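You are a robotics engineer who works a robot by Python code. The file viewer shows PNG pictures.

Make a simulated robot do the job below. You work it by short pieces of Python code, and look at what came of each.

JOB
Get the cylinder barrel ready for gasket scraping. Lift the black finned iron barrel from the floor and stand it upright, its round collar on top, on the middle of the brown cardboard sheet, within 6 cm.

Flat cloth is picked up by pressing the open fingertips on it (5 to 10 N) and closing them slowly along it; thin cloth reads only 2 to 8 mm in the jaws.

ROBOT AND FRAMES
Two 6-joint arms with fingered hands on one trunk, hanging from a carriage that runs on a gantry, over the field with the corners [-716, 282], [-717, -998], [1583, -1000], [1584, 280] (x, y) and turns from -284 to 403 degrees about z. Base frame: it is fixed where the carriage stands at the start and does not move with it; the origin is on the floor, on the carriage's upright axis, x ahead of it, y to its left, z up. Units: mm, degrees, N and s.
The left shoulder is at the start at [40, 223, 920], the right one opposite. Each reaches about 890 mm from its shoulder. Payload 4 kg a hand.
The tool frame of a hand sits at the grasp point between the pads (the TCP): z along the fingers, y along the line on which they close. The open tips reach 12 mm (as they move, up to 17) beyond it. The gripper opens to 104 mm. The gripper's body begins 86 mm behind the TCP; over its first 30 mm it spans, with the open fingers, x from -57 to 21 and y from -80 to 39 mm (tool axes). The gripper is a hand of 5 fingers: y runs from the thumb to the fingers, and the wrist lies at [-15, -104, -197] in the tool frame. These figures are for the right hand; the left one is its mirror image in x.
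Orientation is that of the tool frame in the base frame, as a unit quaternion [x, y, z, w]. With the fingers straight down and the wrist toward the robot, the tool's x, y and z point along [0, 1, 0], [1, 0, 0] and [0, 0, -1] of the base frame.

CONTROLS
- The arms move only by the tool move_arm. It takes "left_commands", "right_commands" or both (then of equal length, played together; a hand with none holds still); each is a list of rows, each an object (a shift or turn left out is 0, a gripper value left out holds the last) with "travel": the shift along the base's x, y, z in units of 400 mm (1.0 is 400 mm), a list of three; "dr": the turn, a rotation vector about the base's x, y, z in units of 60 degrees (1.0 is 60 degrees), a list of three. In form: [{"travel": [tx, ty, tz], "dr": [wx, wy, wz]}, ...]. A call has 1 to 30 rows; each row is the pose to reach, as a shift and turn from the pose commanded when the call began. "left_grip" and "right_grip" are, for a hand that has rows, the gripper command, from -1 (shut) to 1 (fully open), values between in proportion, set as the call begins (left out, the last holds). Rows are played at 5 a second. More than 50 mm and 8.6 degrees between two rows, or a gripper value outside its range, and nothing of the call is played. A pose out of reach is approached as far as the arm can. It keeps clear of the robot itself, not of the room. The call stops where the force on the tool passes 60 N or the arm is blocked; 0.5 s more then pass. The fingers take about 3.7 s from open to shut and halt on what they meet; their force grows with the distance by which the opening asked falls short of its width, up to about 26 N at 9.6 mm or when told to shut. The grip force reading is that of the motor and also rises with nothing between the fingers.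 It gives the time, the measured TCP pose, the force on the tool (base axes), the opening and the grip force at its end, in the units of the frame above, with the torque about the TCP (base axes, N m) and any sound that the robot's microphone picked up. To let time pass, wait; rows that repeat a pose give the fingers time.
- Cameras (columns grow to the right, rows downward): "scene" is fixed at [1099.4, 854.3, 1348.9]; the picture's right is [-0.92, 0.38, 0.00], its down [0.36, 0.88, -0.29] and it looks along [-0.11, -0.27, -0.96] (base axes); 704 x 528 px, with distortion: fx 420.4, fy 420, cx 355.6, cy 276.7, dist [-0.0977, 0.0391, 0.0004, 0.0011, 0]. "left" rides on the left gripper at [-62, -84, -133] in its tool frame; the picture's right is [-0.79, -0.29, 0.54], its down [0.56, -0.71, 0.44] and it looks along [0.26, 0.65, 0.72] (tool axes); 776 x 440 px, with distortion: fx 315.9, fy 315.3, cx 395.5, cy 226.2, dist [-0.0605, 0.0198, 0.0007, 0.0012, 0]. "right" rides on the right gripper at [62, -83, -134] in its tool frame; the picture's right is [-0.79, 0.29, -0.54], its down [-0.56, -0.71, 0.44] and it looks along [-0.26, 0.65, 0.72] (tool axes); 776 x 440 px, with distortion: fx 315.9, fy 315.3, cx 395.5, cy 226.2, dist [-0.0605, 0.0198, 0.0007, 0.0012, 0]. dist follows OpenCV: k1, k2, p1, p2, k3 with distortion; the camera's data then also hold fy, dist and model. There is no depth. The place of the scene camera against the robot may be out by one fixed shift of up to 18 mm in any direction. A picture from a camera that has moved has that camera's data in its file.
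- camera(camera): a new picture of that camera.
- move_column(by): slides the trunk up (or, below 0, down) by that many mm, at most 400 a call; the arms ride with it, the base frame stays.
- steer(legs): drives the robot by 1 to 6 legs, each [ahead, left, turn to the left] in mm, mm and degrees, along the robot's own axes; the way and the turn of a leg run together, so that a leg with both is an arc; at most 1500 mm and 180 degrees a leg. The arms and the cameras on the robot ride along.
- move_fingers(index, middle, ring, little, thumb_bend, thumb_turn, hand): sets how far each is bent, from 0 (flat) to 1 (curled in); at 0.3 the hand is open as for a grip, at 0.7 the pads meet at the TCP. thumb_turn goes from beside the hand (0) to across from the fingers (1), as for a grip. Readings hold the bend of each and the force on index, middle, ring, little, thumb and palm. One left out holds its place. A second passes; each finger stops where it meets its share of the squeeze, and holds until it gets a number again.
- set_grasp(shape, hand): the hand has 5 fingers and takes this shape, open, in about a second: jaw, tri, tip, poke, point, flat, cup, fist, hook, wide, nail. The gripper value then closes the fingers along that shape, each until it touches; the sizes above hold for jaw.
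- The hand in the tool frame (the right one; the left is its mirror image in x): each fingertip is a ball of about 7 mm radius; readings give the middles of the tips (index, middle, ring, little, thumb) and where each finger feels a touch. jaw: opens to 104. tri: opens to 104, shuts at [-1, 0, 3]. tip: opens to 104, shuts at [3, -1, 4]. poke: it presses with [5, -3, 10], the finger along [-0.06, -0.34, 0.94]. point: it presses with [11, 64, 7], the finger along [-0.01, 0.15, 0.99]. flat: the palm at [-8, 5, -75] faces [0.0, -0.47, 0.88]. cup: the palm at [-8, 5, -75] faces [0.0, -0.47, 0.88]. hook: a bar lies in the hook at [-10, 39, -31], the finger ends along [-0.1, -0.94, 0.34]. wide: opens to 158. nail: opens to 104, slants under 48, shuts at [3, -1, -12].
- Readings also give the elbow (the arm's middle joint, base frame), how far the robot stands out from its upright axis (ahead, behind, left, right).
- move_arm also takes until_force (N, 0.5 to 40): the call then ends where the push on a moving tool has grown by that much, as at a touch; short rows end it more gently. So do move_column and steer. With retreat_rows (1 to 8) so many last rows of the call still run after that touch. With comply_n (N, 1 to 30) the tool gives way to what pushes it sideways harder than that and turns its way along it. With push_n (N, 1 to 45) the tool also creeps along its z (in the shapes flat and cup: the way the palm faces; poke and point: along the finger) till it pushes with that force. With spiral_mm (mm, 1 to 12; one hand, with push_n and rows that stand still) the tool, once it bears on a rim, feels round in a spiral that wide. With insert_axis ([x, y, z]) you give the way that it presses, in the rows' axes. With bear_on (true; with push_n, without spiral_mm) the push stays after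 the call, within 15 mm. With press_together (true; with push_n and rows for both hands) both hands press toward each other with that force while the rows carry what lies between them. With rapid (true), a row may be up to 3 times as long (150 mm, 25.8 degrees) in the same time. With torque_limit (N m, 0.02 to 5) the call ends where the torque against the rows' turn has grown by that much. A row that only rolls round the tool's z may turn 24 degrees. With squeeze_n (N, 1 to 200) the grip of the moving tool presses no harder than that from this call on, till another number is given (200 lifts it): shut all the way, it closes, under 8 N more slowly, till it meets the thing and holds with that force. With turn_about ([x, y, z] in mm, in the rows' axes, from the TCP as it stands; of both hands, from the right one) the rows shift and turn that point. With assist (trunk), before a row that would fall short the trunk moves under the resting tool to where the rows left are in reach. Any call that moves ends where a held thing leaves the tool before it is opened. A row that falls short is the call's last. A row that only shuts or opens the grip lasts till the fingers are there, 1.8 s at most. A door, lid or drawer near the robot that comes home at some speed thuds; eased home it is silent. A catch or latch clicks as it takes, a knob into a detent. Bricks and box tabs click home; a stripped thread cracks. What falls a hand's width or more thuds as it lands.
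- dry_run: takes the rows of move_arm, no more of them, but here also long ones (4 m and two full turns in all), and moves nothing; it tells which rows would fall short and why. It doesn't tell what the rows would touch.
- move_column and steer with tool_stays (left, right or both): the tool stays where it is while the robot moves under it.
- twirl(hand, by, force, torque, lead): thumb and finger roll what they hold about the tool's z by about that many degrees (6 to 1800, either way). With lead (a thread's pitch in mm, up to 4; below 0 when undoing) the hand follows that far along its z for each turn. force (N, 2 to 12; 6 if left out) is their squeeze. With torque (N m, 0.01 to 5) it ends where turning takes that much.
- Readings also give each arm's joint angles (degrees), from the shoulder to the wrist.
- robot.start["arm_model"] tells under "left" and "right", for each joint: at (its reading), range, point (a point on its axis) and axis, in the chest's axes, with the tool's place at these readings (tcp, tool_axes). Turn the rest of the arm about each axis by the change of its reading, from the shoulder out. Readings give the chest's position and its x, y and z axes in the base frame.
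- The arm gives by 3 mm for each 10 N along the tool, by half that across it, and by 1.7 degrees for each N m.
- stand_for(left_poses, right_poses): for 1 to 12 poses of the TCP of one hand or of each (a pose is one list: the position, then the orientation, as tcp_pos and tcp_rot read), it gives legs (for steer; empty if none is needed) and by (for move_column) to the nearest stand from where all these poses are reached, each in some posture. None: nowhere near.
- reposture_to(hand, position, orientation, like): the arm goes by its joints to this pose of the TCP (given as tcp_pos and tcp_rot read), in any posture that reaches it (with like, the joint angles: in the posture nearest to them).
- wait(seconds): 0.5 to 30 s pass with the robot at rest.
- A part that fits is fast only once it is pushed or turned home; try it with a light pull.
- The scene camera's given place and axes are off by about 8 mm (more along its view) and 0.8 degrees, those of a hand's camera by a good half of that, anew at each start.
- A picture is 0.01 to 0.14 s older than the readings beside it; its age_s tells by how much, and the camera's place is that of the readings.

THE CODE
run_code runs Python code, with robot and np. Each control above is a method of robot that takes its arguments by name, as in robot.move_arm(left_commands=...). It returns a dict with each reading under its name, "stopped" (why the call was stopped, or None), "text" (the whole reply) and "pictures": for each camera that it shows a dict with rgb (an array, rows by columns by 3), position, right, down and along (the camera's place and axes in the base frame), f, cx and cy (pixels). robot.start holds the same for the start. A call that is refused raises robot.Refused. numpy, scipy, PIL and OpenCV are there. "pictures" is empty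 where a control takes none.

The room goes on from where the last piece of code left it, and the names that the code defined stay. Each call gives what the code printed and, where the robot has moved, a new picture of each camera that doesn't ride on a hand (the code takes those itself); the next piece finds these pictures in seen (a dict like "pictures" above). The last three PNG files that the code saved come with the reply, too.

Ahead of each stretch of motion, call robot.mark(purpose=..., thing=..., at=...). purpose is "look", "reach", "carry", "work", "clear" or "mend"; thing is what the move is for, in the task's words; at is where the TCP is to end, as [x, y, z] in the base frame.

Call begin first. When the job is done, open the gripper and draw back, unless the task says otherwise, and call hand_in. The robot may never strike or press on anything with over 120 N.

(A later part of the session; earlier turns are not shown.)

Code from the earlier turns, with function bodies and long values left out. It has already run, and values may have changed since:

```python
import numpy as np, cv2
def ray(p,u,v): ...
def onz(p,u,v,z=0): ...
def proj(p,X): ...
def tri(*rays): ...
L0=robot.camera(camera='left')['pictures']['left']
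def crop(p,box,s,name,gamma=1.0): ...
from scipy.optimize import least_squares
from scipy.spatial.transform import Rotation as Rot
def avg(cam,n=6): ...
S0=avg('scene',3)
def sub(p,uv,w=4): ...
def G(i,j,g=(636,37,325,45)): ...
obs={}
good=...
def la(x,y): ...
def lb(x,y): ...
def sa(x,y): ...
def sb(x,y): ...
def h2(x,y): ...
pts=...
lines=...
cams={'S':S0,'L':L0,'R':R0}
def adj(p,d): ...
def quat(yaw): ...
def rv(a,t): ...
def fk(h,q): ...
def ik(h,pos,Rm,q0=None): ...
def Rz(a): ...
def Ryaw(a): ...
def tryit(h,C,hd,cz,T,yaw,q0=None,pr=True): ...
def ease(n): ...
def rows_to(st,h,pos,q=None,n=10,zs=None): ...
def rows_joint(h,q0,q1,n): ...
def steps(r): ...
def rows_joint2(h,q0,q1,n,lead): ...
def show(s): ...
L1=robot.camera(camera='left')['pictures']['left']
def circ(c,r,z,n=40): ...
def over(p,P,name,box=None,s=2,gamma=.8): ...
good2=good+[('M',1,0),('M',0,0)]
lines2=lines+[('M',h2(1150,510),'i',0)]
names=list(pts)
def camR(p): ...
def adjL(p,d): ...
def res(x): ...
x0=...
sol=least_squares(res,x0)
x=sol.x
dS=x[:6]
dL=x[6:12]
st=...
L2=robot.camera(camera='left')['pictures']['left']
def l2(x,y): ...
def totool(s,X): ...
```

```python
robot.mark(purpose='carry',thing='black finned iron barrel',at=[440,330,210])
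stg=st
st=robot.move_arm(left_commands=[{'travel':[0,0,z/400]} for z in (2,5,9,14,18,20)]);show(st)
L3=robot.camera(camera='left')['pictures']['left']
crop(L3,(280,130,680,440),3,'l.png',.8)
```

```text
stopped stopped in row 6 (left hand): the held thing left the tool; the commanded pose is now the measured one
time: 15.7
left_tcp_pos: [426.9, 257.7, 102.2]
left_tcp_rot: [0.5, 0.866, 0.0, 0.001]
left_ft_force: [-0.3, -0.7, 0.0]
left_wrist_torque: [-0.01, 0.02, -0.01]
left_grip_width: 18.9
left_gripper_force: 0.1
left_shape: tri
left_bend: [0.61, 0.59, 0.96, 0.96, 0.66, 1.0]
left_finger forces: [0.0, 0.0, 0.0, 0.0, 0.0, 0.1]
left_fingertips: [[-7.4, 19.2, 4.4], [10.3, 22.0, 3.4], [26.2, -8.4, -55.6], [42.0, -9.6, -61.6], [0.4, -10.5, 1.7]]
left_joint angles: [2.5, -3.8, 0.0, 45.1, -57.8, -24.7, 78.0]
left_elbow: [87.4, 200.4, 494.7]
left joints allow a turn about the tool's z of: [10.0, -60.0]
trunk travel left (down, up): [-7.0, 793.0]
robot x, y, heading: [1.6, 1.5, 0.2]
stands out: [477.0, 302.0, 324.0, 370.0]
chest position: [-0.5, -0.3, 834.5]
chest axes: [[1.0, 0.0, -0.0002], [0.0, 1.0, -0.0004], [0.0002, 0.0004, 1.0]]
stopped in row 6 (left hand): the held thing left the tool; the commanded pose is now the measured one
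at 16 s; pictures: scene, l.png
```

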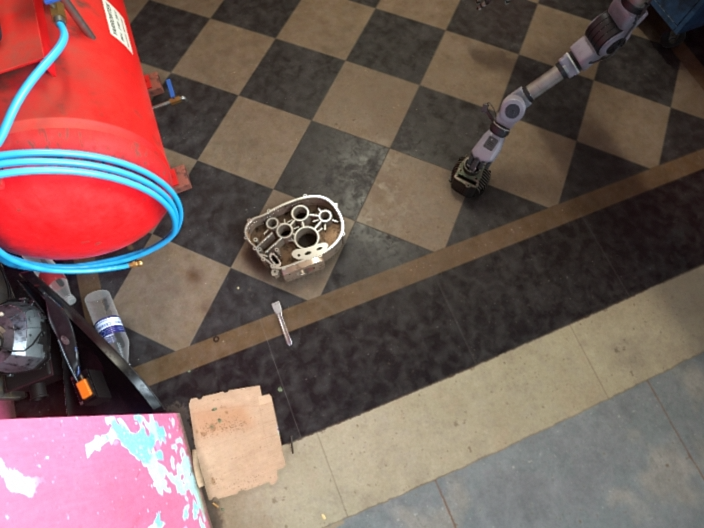

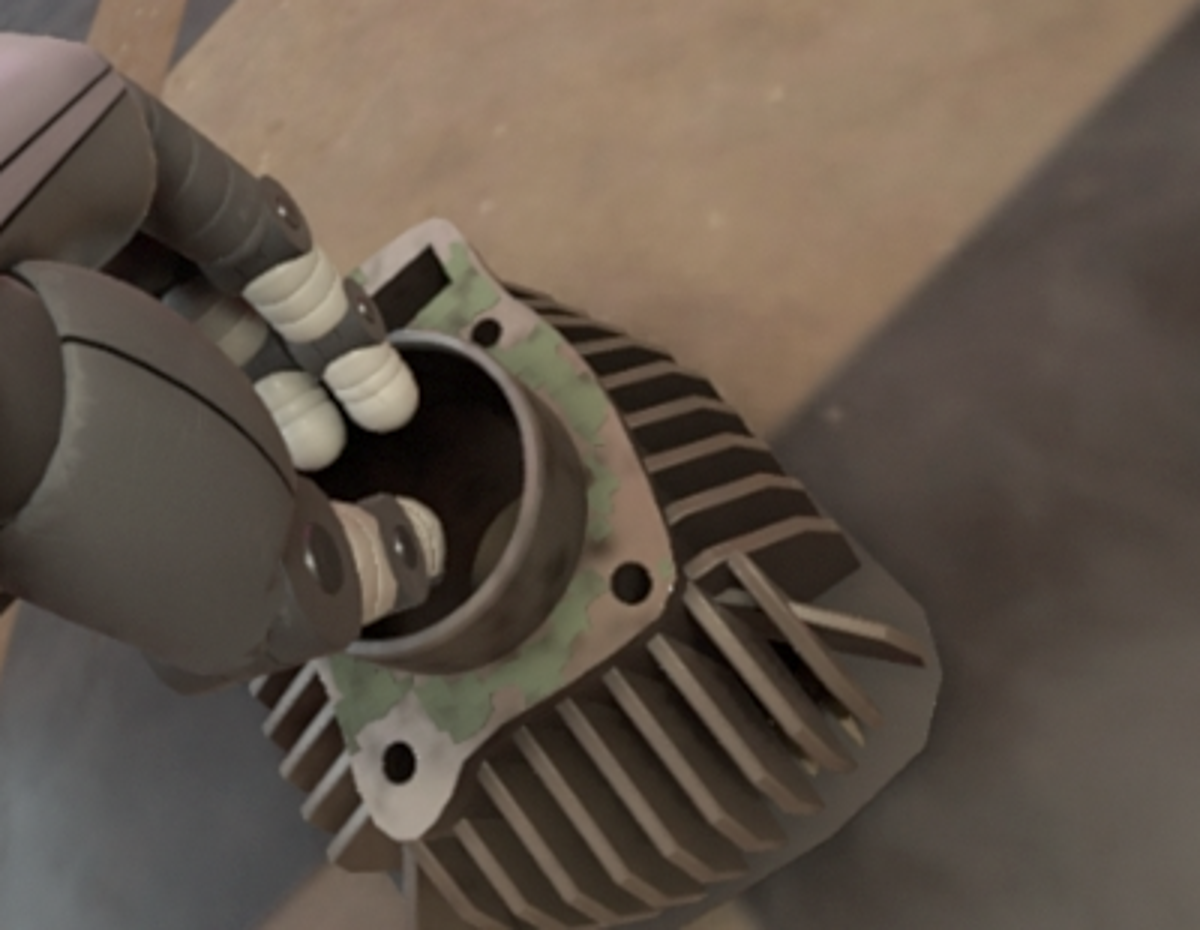

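```python
def tobase(s,X): return Rot.from_quat(s['left_tcp_rot']).apply(np.array(X,float))+s['left_tcp_pos']
def ballpts(p,c,r=7.3):
    d=c-p['position'];d/=np.linalg.norm(d);a=np.cross(d,[0,0,1]);a/=np.linalg.norm(a);b=np.cross(d,a)
    return np.array([c+r*(a*np.cos(t)+b*np.sin(t)) for t in np.linspace(0,6.28,30)])
for s_,P_,nm in ((stg,L2,'a.png'),(st,L3,'b.png')):
    C=adjL(P_,dL)
    over(C,np.concatenate([ballpts(C,tobase(s_,s_['left_fingertips'][k])) for k in (0,1,4)]),nm,box=(320,180,500,400),s=5)
for nm,P_,cs in (('L1',L1,[h2(1001,671),h2(917,516),h2(883,459)]),('L2',L2,[l2(581,555),l2(447,289),l2(396,197)]),('L3',L3,[l2(631,583),l2(486,332),l2(431,245),l2(398,763)])):
    print(nm,[onz(adjL(P_,dL),*c,70)[:2] for c in cs])
```

```text
L1 [array([416.41, 220.  ]), array([469.41, 250.78]), array([494.77, 266.69])]
L2 [array([417.96, 220.07]), array([470.7 , 250.67]), array([496.11, 266.44])]
L3 [array([417.5 , 220.26]), array([469.93, 253.03]), array([494.63, 269.57]), array([383.15, 263.12])]
at 16 s; pictures: a.png, b.png
```

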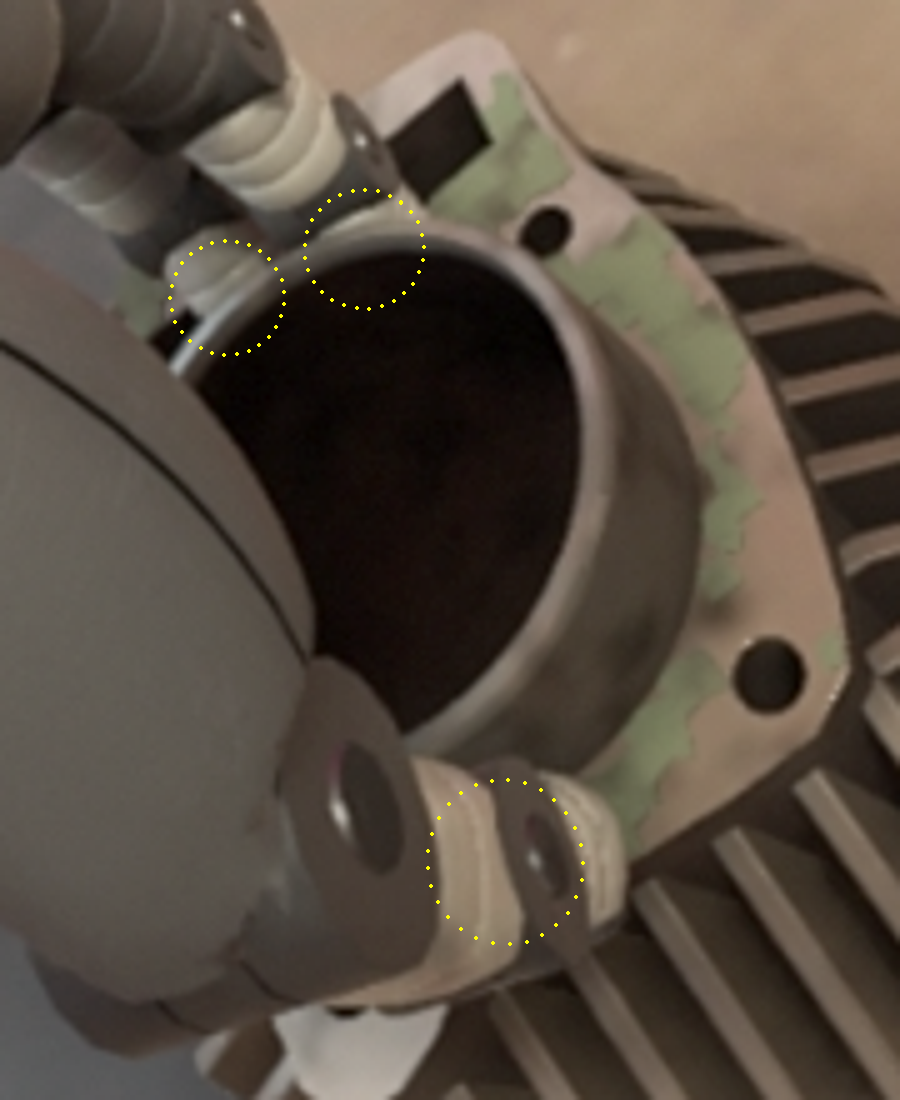

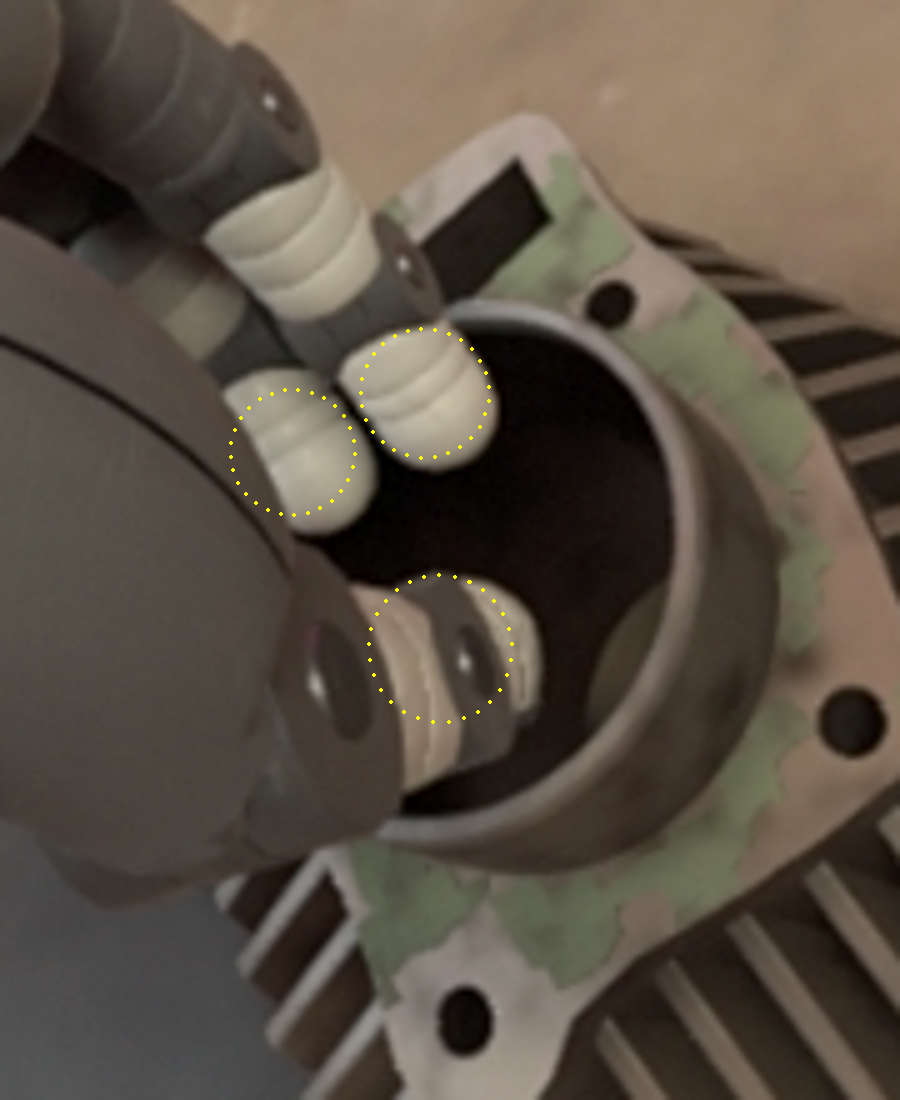

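```python
C=adjL(L3,dL)
P=np.array([onz(C,320+c[0]/5-.5,180+c[1]/5-.5,90) for c in [(470,300),(560,315),(640,370),(690,450),(705,540),(690,630),(650,715),(585,785),(500,830),(410,843)]])
s_=least_squares(lambda c:np.linalg.norm(P[:,:2]-c[:2],axis=1)-c[2],[430,260,30]);print(s_.x,np.abs(s_.fun).max())
cc=s_.x[:2]
assert np.linalg.norm(cc-[430,260])<4
robot.mark(purpose='mend',thing='round collar of the barrel',at=[cc[0],cc[1],85])
r=rows_to(st,'left',[cc[0],cc[1],111],quat(32),2)
st=robot.move_arm(left_commands=r+[r[-1]],left_grip=0.46);print(st['stopped'],st['left_tcp_pos'],st['left_grip_width'],st['left_fingertips'])
```

```text
[430.56 260.74  31.26] 0.7039694085846406
None [431.0, 262.6, 111.8] 57.2 [[-9.5, 36.9, 3.9], [9.9, 37.4, 3.3], [26.2, -8.4, -55.6], [42.0, -9.6, -61.6], [0.9, -38.5, 2.3]]
at 17 s; pictures: scene
```

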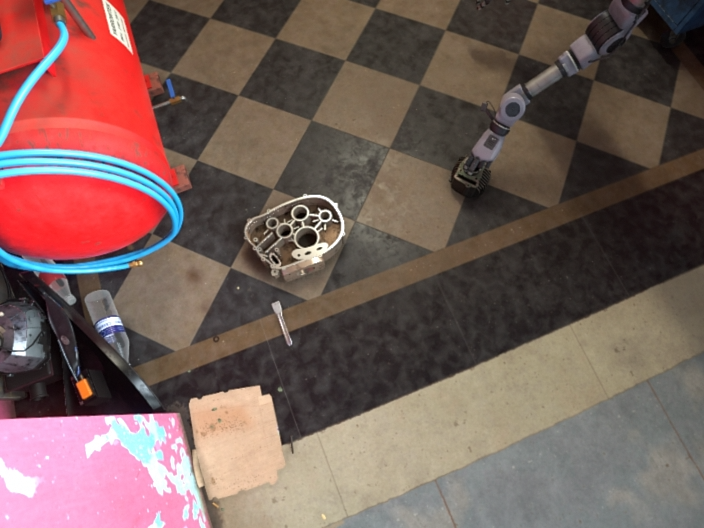

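```python
s=robot.camera(camera='left');print(s['text'][:700])
if s.get('left_grip_width',0)>72:
    st=robot.move_arm(left_commands=rows_to(st,'left',[cc[0],cc[1]+0.8,85],None,4),until_force=6);print(st['stopped'],st['left_tcp_pos'],st['left_finger forces'],st['left_fingertips'])
    if not st['stopped']:
        st=robot.move_arm(left_commands=[{'travel':[0,0,0]}]*2,left_grip=-1);show(st)
L4=robot.camera(camera='left')['pictures']['left']
crop(L4,(280,130,680,440),3,'l.png',.8)
```

```text
taken
at 17 s; pictures: l.png
```

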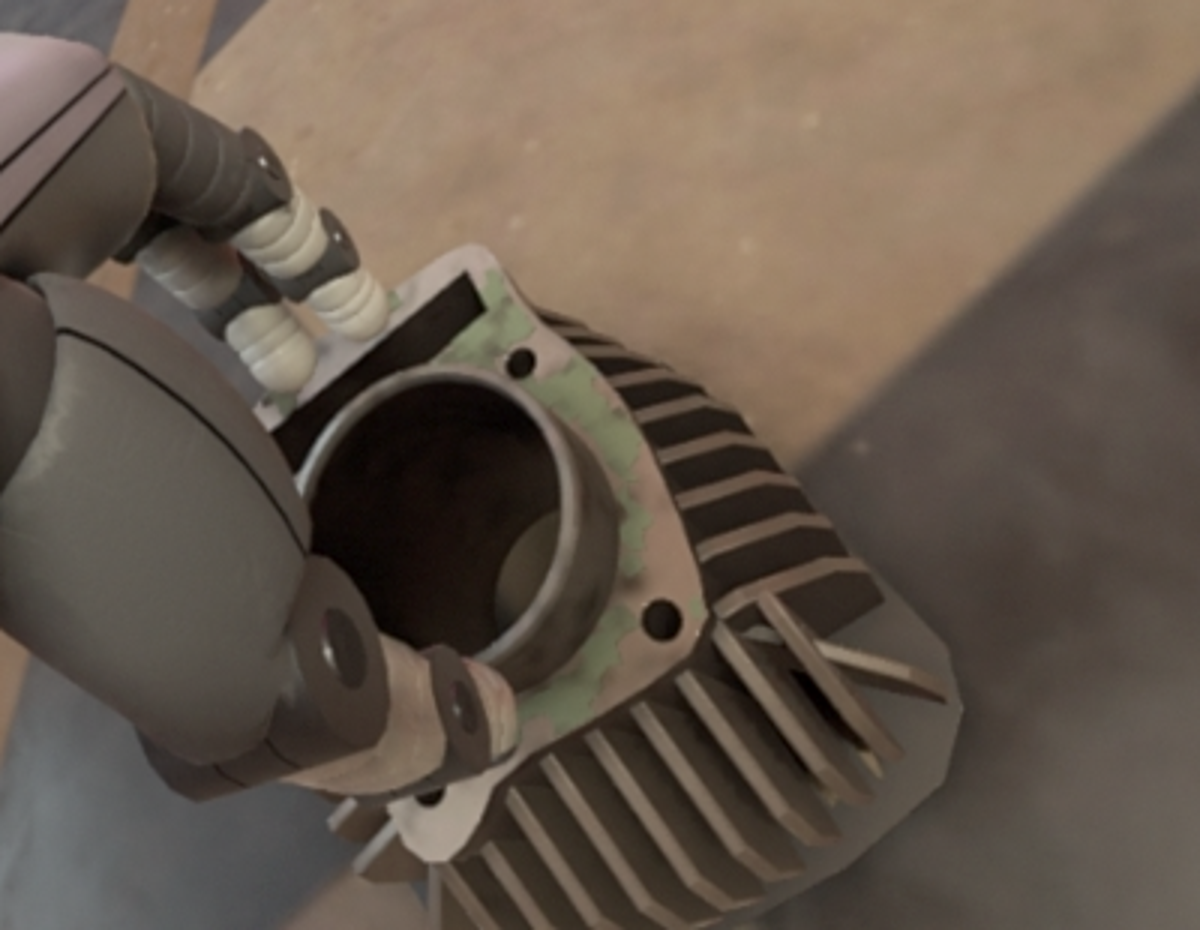

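```python
st=robot.move_arm(left_commands=rows_to(st,'left',[cc[0]+0.5,cc[1]+0.8,85.3],None,4),until_force=6);print(st['stopped'],st['left_tcp_pos'],st['left_grip_width'],st['left_finger forces'],st['left_fingertips'])
if not st['stopped']:
    st=robot.move_arm(left_commands=[{'travel':[0,0,0]}]*2,left_grip=-1);show(st)
L4=robot.camera(camera='left')['pictures']['left']
crop(L4,(280,130,680,440),3,'l.png',.8)
```

```text
None [429.6, 260.7, 84.3] 77.7 [0.1, 0.0, 0.0, 0.0, 0.0, 0.0] [[-10.2, 45.4, 3.9], [10.6, 45.1, 4.0], [26.2, -8.4, -55.6], [42.0, -9.6, -61.6], [0.3, -47.1, 3.7]]
stopped None
time: 21.1
left_tcp_pos: [432.2, 260.4, 84.1]
left_tcp_rot: [0.487, 0.874, -0.001, 0.001]
left_ft_force: [0.8, 0.1, -0.3]
left_mean force: [0.38, 0.2, 0.29]
left_wrist_torque: [0.0, -0.02, 0.04]
left_grip_width: 49.8
left_gripper_force: 25.7
left_shape: tri
left_bend: [0.5, 0.5, 0.99, 1.0, 0.51, 1.0]
left_finger forces: [12.2, 13.1, 0.0, 0.0, 25.0, 0.1]
left_fingertips: [[-7.9, 32.5, 3.7], [10.4, 32.8, 4.4], [26.2, -6.7, -62.0], [41.9, -10.8, -67.1], [-0.3, -37.1, 3.2]]
left_touch: [[-7.1, 28.6, 4.3], [10.1, 29.2, 4.8], -, -, [0.9, -32.4, 3.1]]
left_joint angles: [6.6, -2.5, 0.0, 34.5, -69.4, -22.2, 93.1]
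left_elbow: [110.1, 209.3, 496.2]
left joints allow a turn about the tool's z of: [10.0, -40.0]
trunk travel left (down, up): [-7.0, 793.0]
robot x, y, heading: [1.6, 1.5, 0.2]
stands out: [487.0, 301.0, 327.0, 369.0]
chest position: [0.6, 0.0, 834.0]
chest axes: [[1.0, 0.0, 0.0002], [0.0, 1.0, 0.0], [-0.0002, 0.0, 1.0]]
at 21 s; pictures: scene, l.png
```

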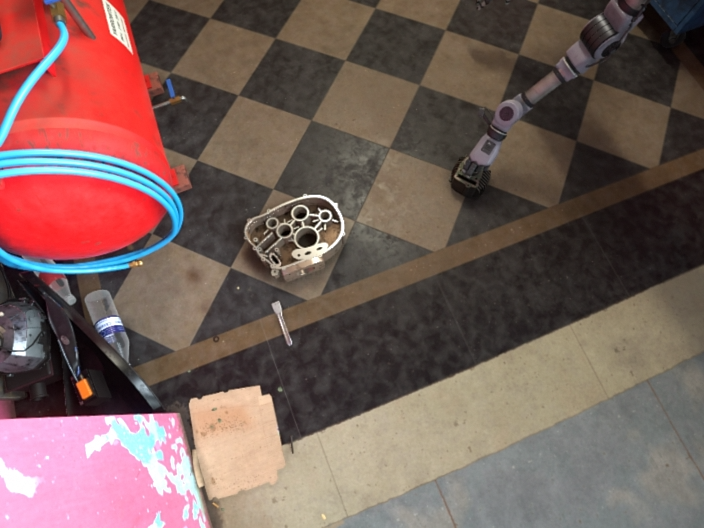

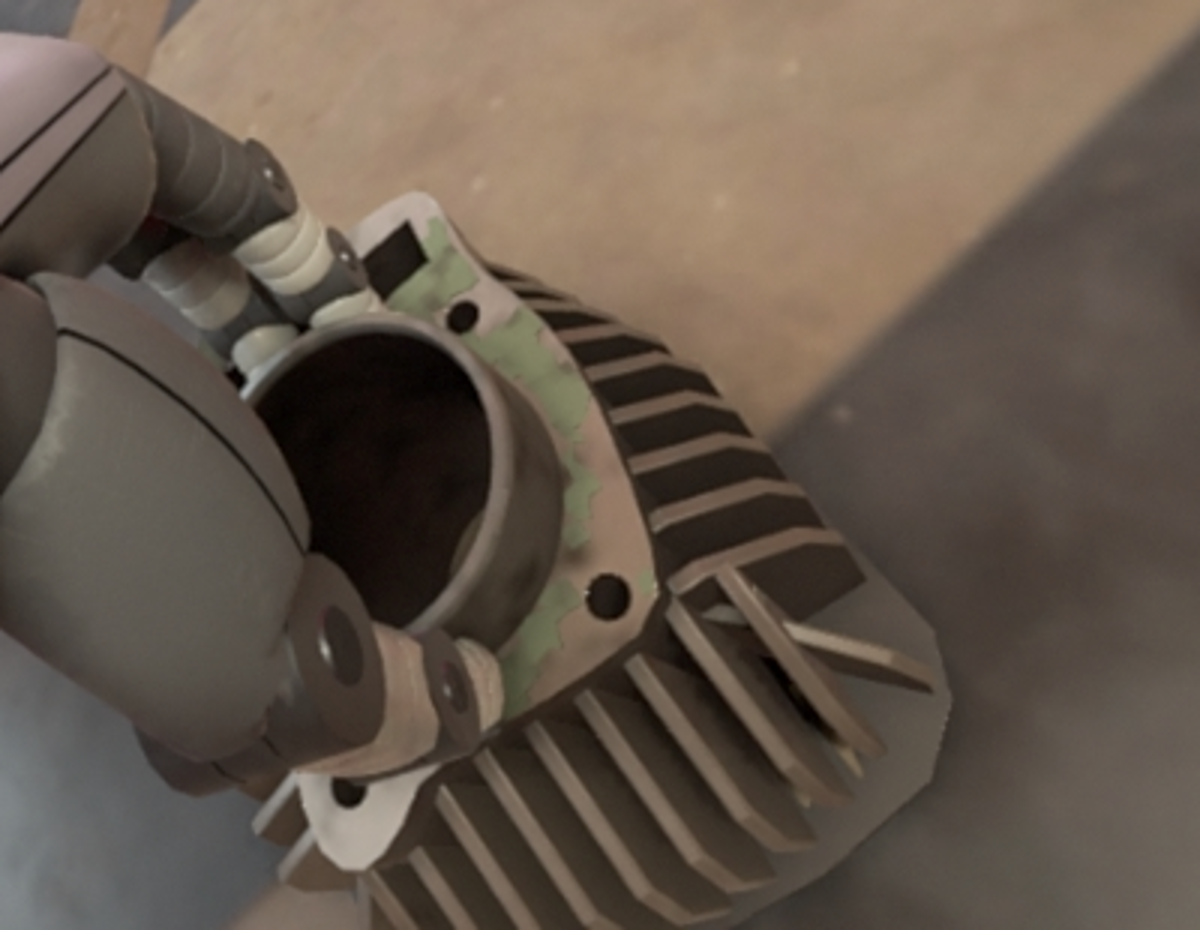

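```python
robot.mark(purpose='carry',thing='black finned iron barrel',at=[400,450,170])
stg=st
st=robot.move_arm(left_commands=[{'travel':[0,0,z/400]} for z in (2,4,7,10,13,15)]);show(st)
L5=robot.camera(camera='left')['pictures']['left']
crop(L5,(280,130,680,440),3,'l.png',.8)
```

```text
stopped None
time: 22.8
left_tcp_pos: [425.3, 260.2, 94.3]
left_tcp_rot: [0.486, 0.874, -0.004, 0.0]
left_ft_force: [-0.3, -0.5, -21.7]
left_wrist_torque: [-0.07, -0.04, -0.01]
left_grip_width: 46.4
left_gripper_force: 26.0
left_shape: tri
left_bend: [0.5, 0.49, 1.0, 1.0, 0.54, 1.0]
left_finger forces: [11.7, 12.7, 0.1, 0.0, 23.7, 0.1]
left_fingertips: [[-7.9, 32.5, 3.7], [10.0, 33.6, 5.2], [26.8, -4.8, -65.7], [42.9, -6.8, -71.1], [1.4, -36.2, 2.6]]
left_touch: [[-7.3, 29.2, 5.0], [9.7, 29.5, 5.6], -, -, [1.5, -31.4, 2.9]]
left_joint angles: [4.3, -3.3, 0.0, 41.0, -61.5, -24.3, 84.0]
left_elbow: [95.7, 202.4, 494.2]
left joints allow a turn about the tool's z of: [10.0, -50.0]
trunk travel left (down, up): [-7.0, 793.0]
robot x, y, heading: [1.6, 1.5, 0.2]
stands out: [482.0, 304.0, 326.0, 371.0]
chest position: [-1.7, -1.0, 834.6]
chest axes: [[1.0, 0.0, -0.0011], [0.0, 1.0, -0.0007], [0.0011, 0.0007, 1.0]]
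at 23 s; pictures: scene, l.png
```

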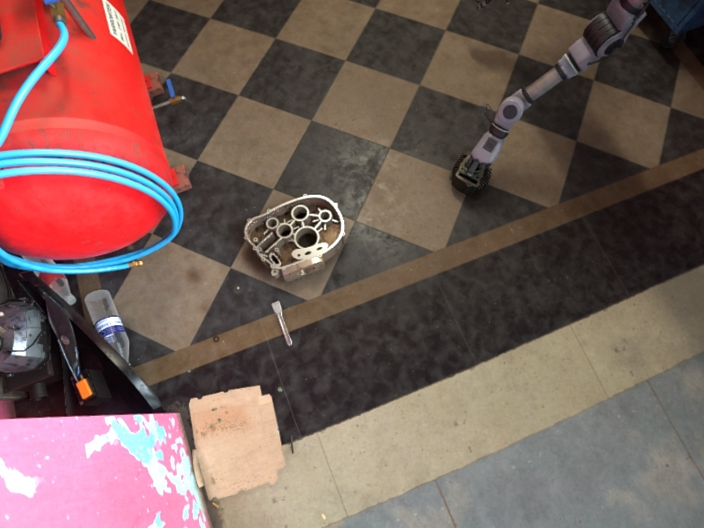

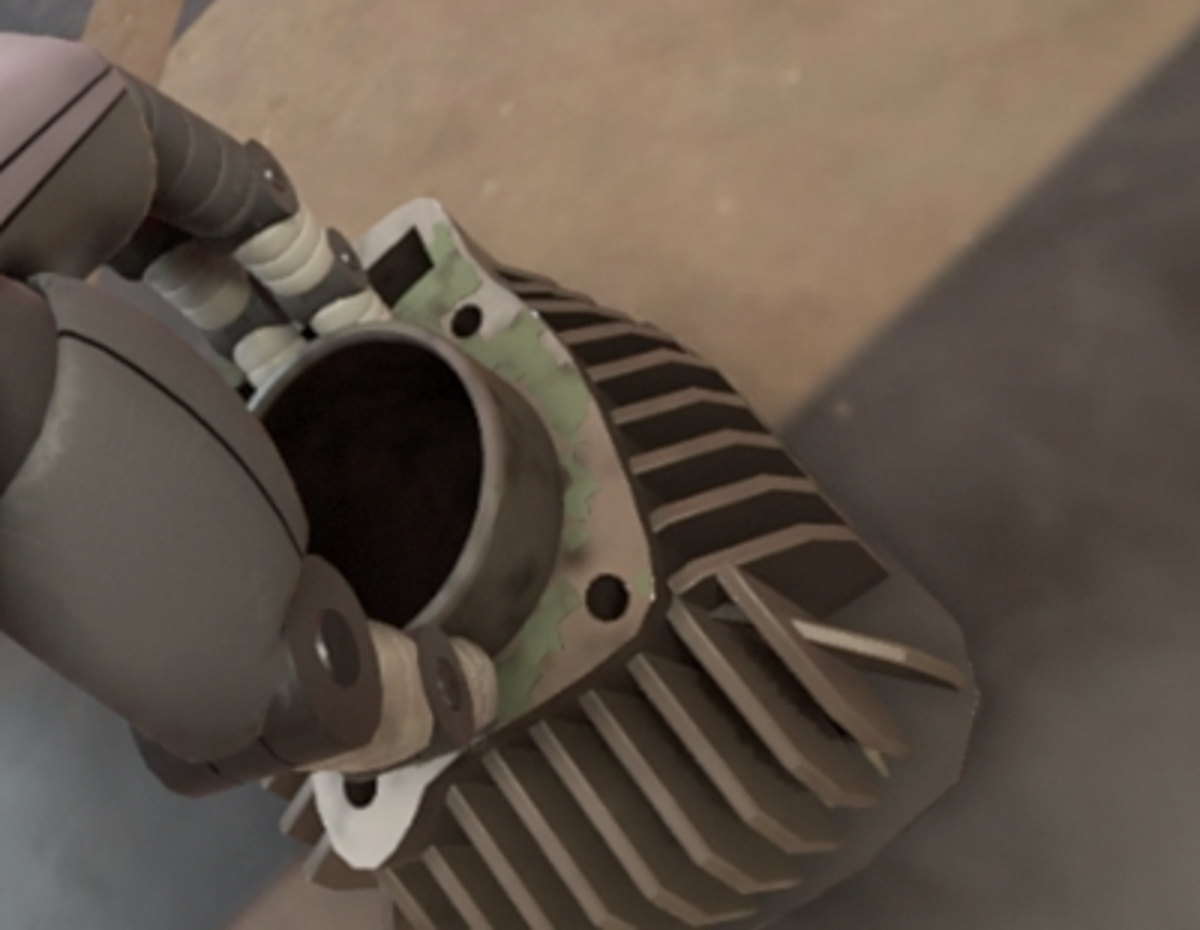

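```python
s5=st
r=rows_to(st,'left',[350,535,150],quat(55),16,zs=lambda s:1-(1-s)**6);print(steps(r))
r2=[]
tt=np.arange(1,17)/16
for t,row in zip(tt,r):
    zf=(1-np.cos(np.pi*min(1,t/0.45)))/2
    row['travel'][2]=(150-st['left_tcp_pos'][2])*zf/400
d=robot.dry_run(left_commands=r)['text'];print(d)
if d.startswith('every'):
    robot.mark(purpose='carry',thing='black finned iron barrel',at=[350,535,150])
    st=robot.move_arm(left_commands=r);show(st)
L6=robot.camera(camera='left')['pictures']['left']
crop(L6,(280,130,680,440),3,'l.png',.8)
```

```text
(np.float64(27.8433908904699), np.float64(2.2589704846944314), np.float64(0.0))
every row is in reach
left fingertips at the last pose, as now bent (base frame): [[381.0, 559.0, 151.0], [367.0, 570.0, 150.0], [330.0, 547.0, 221.0], [316.0, 554.0, 226.0], [334.0, 507.0, 152.0]]
stopped stopped in row 5 (left hand): the held thing left the tool; the commanded pose is now the measured one
time: 24.0
left_tcp_pos: [415.5, 308.0, 134.9]
left_tcp_rot: [0.452, 0.892, 0.0, 0.002]
left_ft_force: [0.1, 0.0, -0.7]
left_wrist_torque: [-0.03, -0.05, 0.0]
left_grip_width: 18.3
left_gripper_force: 0.0
left_shape: tri
left_bend: [0.63, 0.64, 0.96, 0.97, 0.64, 1.0]
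left_finger forces: [0.0, 0.0, 0.1, 0.0, 0.1, 0.0]
left_fingertips: [[-7.8, 16.9, 3.2], [10.1, 16.1, 3.3], [25.7, -8.2, -56.3], [41.8, -9.7, -63.6], [-0.7, -13.4, 2.1]]
left_joint angles: [-2.2, -1.2, 0.0, 59.5, -42.6, -33.0, 67.2]
left_elbow: [56.7, 211.9, 490.0]
left joints allow a turn about the tool's z of: [120.0, -80.0]
trunk travel left (down, up): [-7.0, 793.0]
robot x, y, heading: [1.6, 1.5, 0.2]
stands out: [463.0, 302.0, 372.0, 369.0]
chest position: [-0.7, -0.6, 834.4]
chest axes: [[1.0, 0.0, -0.0005], [0.0, 1.0, 0.0001], [0.0005, -0.0001, 1.0]]
stopped in row 5 (left hand): the held thing left the tool; the commanded pose is now the measured one
at 24 s; pictures: scene, l.png
```

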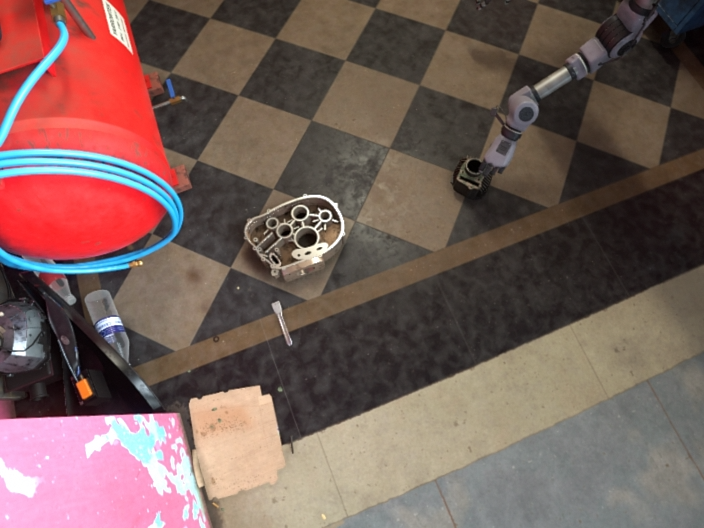

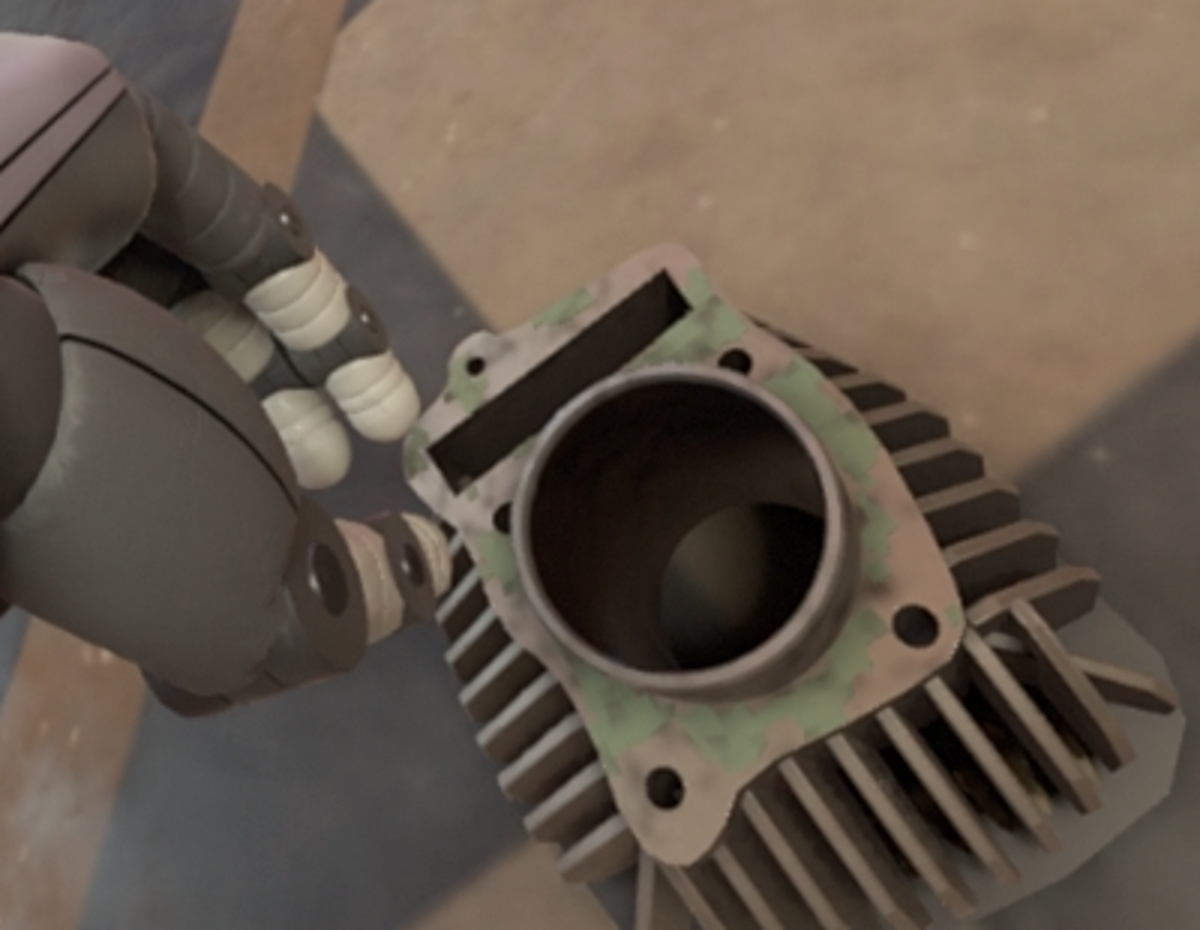

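```python
F4=[((607,597),70),((348,791),70),((462,317),70),((409,220),70),((429,259),70),((865,577),3),((933,690),3),((952,702),1),((934,780),1),((884,750),3),((815,842),3),((773,879),3),((729,910),3)]
F5=[(607,597),(361,789),(466,321),(415,226),(434,265),(887,573),(960,685),(980,697),(962,775),(908,748),(843,843),(800,880),(756,912)]
C4,C5,C6=adjL(L4,dL),adjL(L5,dL),adjL(L6,dL)
X4=np.array([onz(C4,*l2(*c),z) for c,z in F4])[:10];U5=np.array([l2(*c) for c in F5])[:10]
c0=np.array([cc[0],cc[1],80])
def tf(v,X): return Rot.from_rotvec(v[3:],degrees=True).apply(X-c0)+c0+v[:3]
s_=least_squares(lambda v:(proj(C5,tf(v,X4))-U5).ravel(),np.zeros(6));print(s_.x,np.abs(s_.fun).max())
print('tcp shift',np.array(s5['left_tcp_pos'])-stg['left_tcp_pos'])
print('base z',tf(s_.x,circ(cc,68,0,13))[:,2])
for t in ([-7,29,4.5],[10,29,4.5],[1,-32,3]): print(t,totool(s5,tf(s_.x,tobase(stg,t))))
print('now',[onz(C6,*l2(*c),70)[:2] for c in [(915,625),(735,363),(666,268),(664,788),(476,365),(427,450),(459,494),(692,309)]])
crop(L4,(330,190,470,290),8,'a.png',.8);crop(L5,(330,190,470,290),8,'b.png',.8)
S1=avg('scene',8);crop(S1,(440,145,500,205),16,'c.png',.5)
```

```text
[-4.43 -0.02  5.8  -4.31 -0.59 -0.02] 0.7037780183969744
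tcp shift [-6.9 -0.2 10.2]
base z [ 6.73  4.08  1.95  0.91  1.25  2.86  5.32  7.97 10.1  11.14 10.81  9.19
  6.73]
[-7, 29, 4.5] [-8.23 31.22  9.08]
[10, 29, 4.5] [ 8.73 31.24 10.24]
[1, -32, 3] [  0.04 -29.71   6.64]
now [array([416.17, 225.62]), array([466.61, 260.85]), array([490.92, 278.51]), array([379.5 , 266.64]), array([465.57, 324.51]), array([442.32, 333.73]), array([431.95, 322.3 ]), array([479.93, 271.38])]
at 25 s; pictures: a.png, b.png, c.png
```

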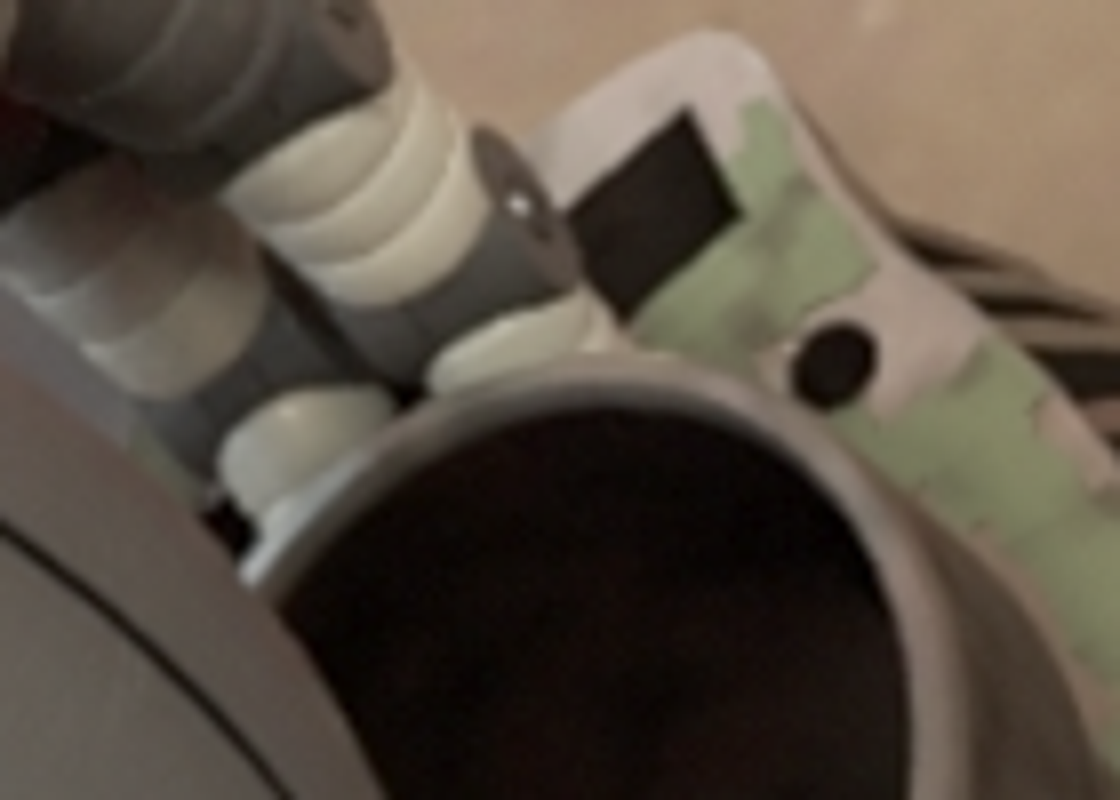

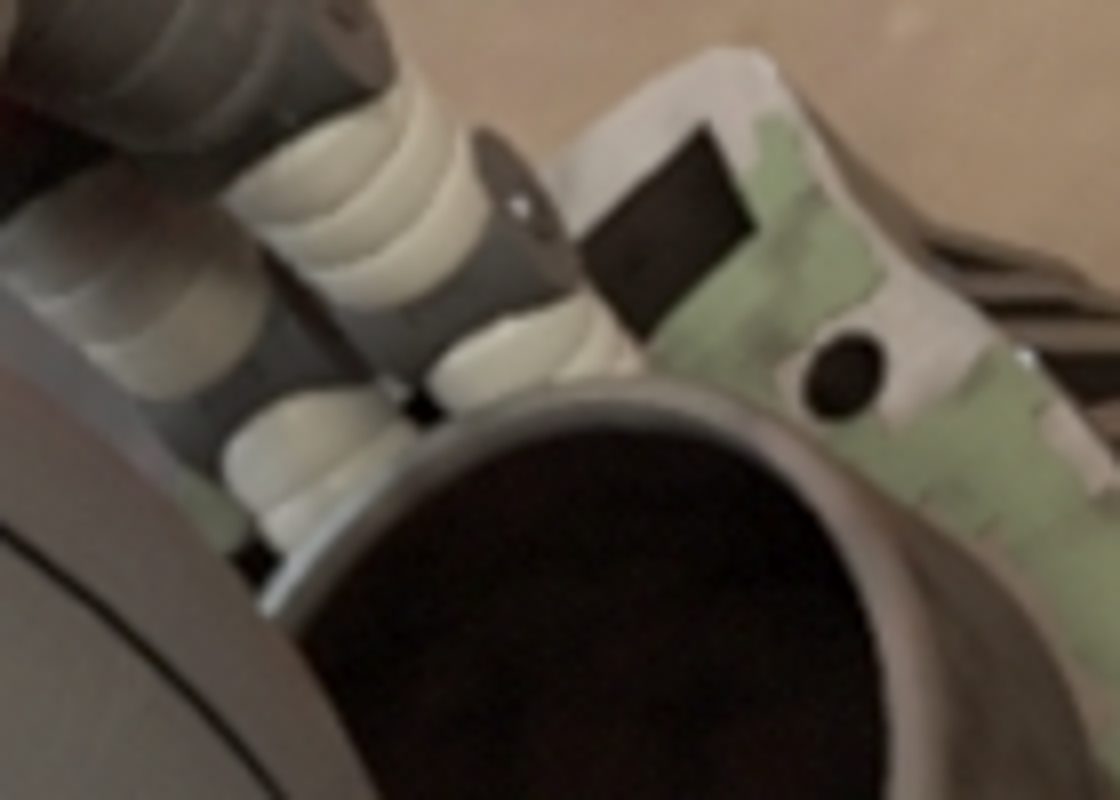

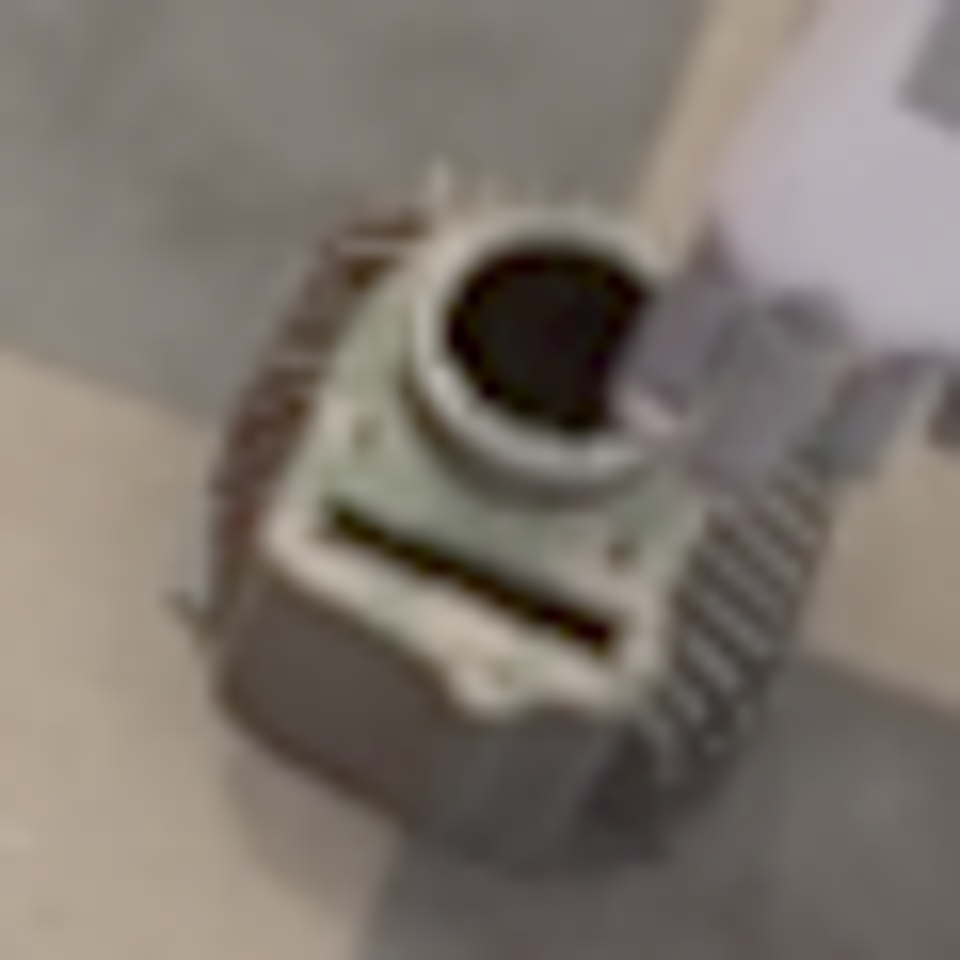

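```python
np.set_printoptions(precision=1)
def onx(p,s,uv,xv):
    o,d=ray(adjL(p,dL),*uv);Rm=Rot.from_quat(s['left_tcp_rot']).inv();o=Rm.apply(o-s['left_tcp_pos']);d=Rm.apply(d);return o+d*(xv-o[0])/d[0]
for nm,pp in (('104',[h2(880,762),h2(787,676),h2(778,397),h2(738,368)]),('88',[h2(878,762),h2(787,692),h2(782,398),h2(731,360)]),('61',[l2(455,690),l2(340,645),l2(347,260),l2(270,175)]),('18',[l2(412,563),l2(326,580),l2(368,318),l2(286,220)])):
    print(nm,'thumb IP',[onx(L4,stg,pp[0],v) for v in(-9,-12)],'MCP',[onx(L4,stg,pp[1],v) for v in(-12,-18)],'DIP',onx(L4,stg,pp[2],-17),'PIP',onx(L4,stg,pp[3],-19))
crop(S0,(385,25,485,115),10,'a.png',.7)
crop(S1,(440,90,560,205),9,'b.png',.7)
L7=robot.camera(camera='left')['pictures']['left'];crop(L7,(0,0,776,440),2,'c.png',.7)
```

```text
104 thumb IP [array([ -9. , -53.9, -13.8]), array([-12. , -55.7, -21. ])] MCP [array([-12. , -43.3, -45.2]), array([-18. , -48.4, -56.5])] DIP [-17.   52.6  -7.4] PIP [-19.   42.1 -34.1]
88 thumb IP [array([ -9. , -54. , -14.8]), array([-12. , -55.8, -21.8])] MCP [array([-12. , -46.4, -46.8]), array([-18. , -51.1, -57.9])] DIP [-17.   54.5  -4.2] PIP [-19.   43.3 -36.6]
61 thumb IP [array([ -9. , -45.5, -14.2]), array([-12. , -47.8, -21.3])] MCP [array([-12. , -46. , -46.7]), array([-18. , -50.8, -57.8])] DIP [-17.   35.2  -9.2] PIP [-19.   37.7 -34.9]
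18 thumb IP [array([ -9. , -25.8, -12.6]), array([-12. , -29.3, -19.8])] MCP [array([-12. , -37.9, -45.4]), array([-18. , -43.7, -56.6])] DIP [-17.  19. -11.] PIP [-19.   25.7 -35.4]
at 25 s; pictures: a.png, b.png, c.png
```

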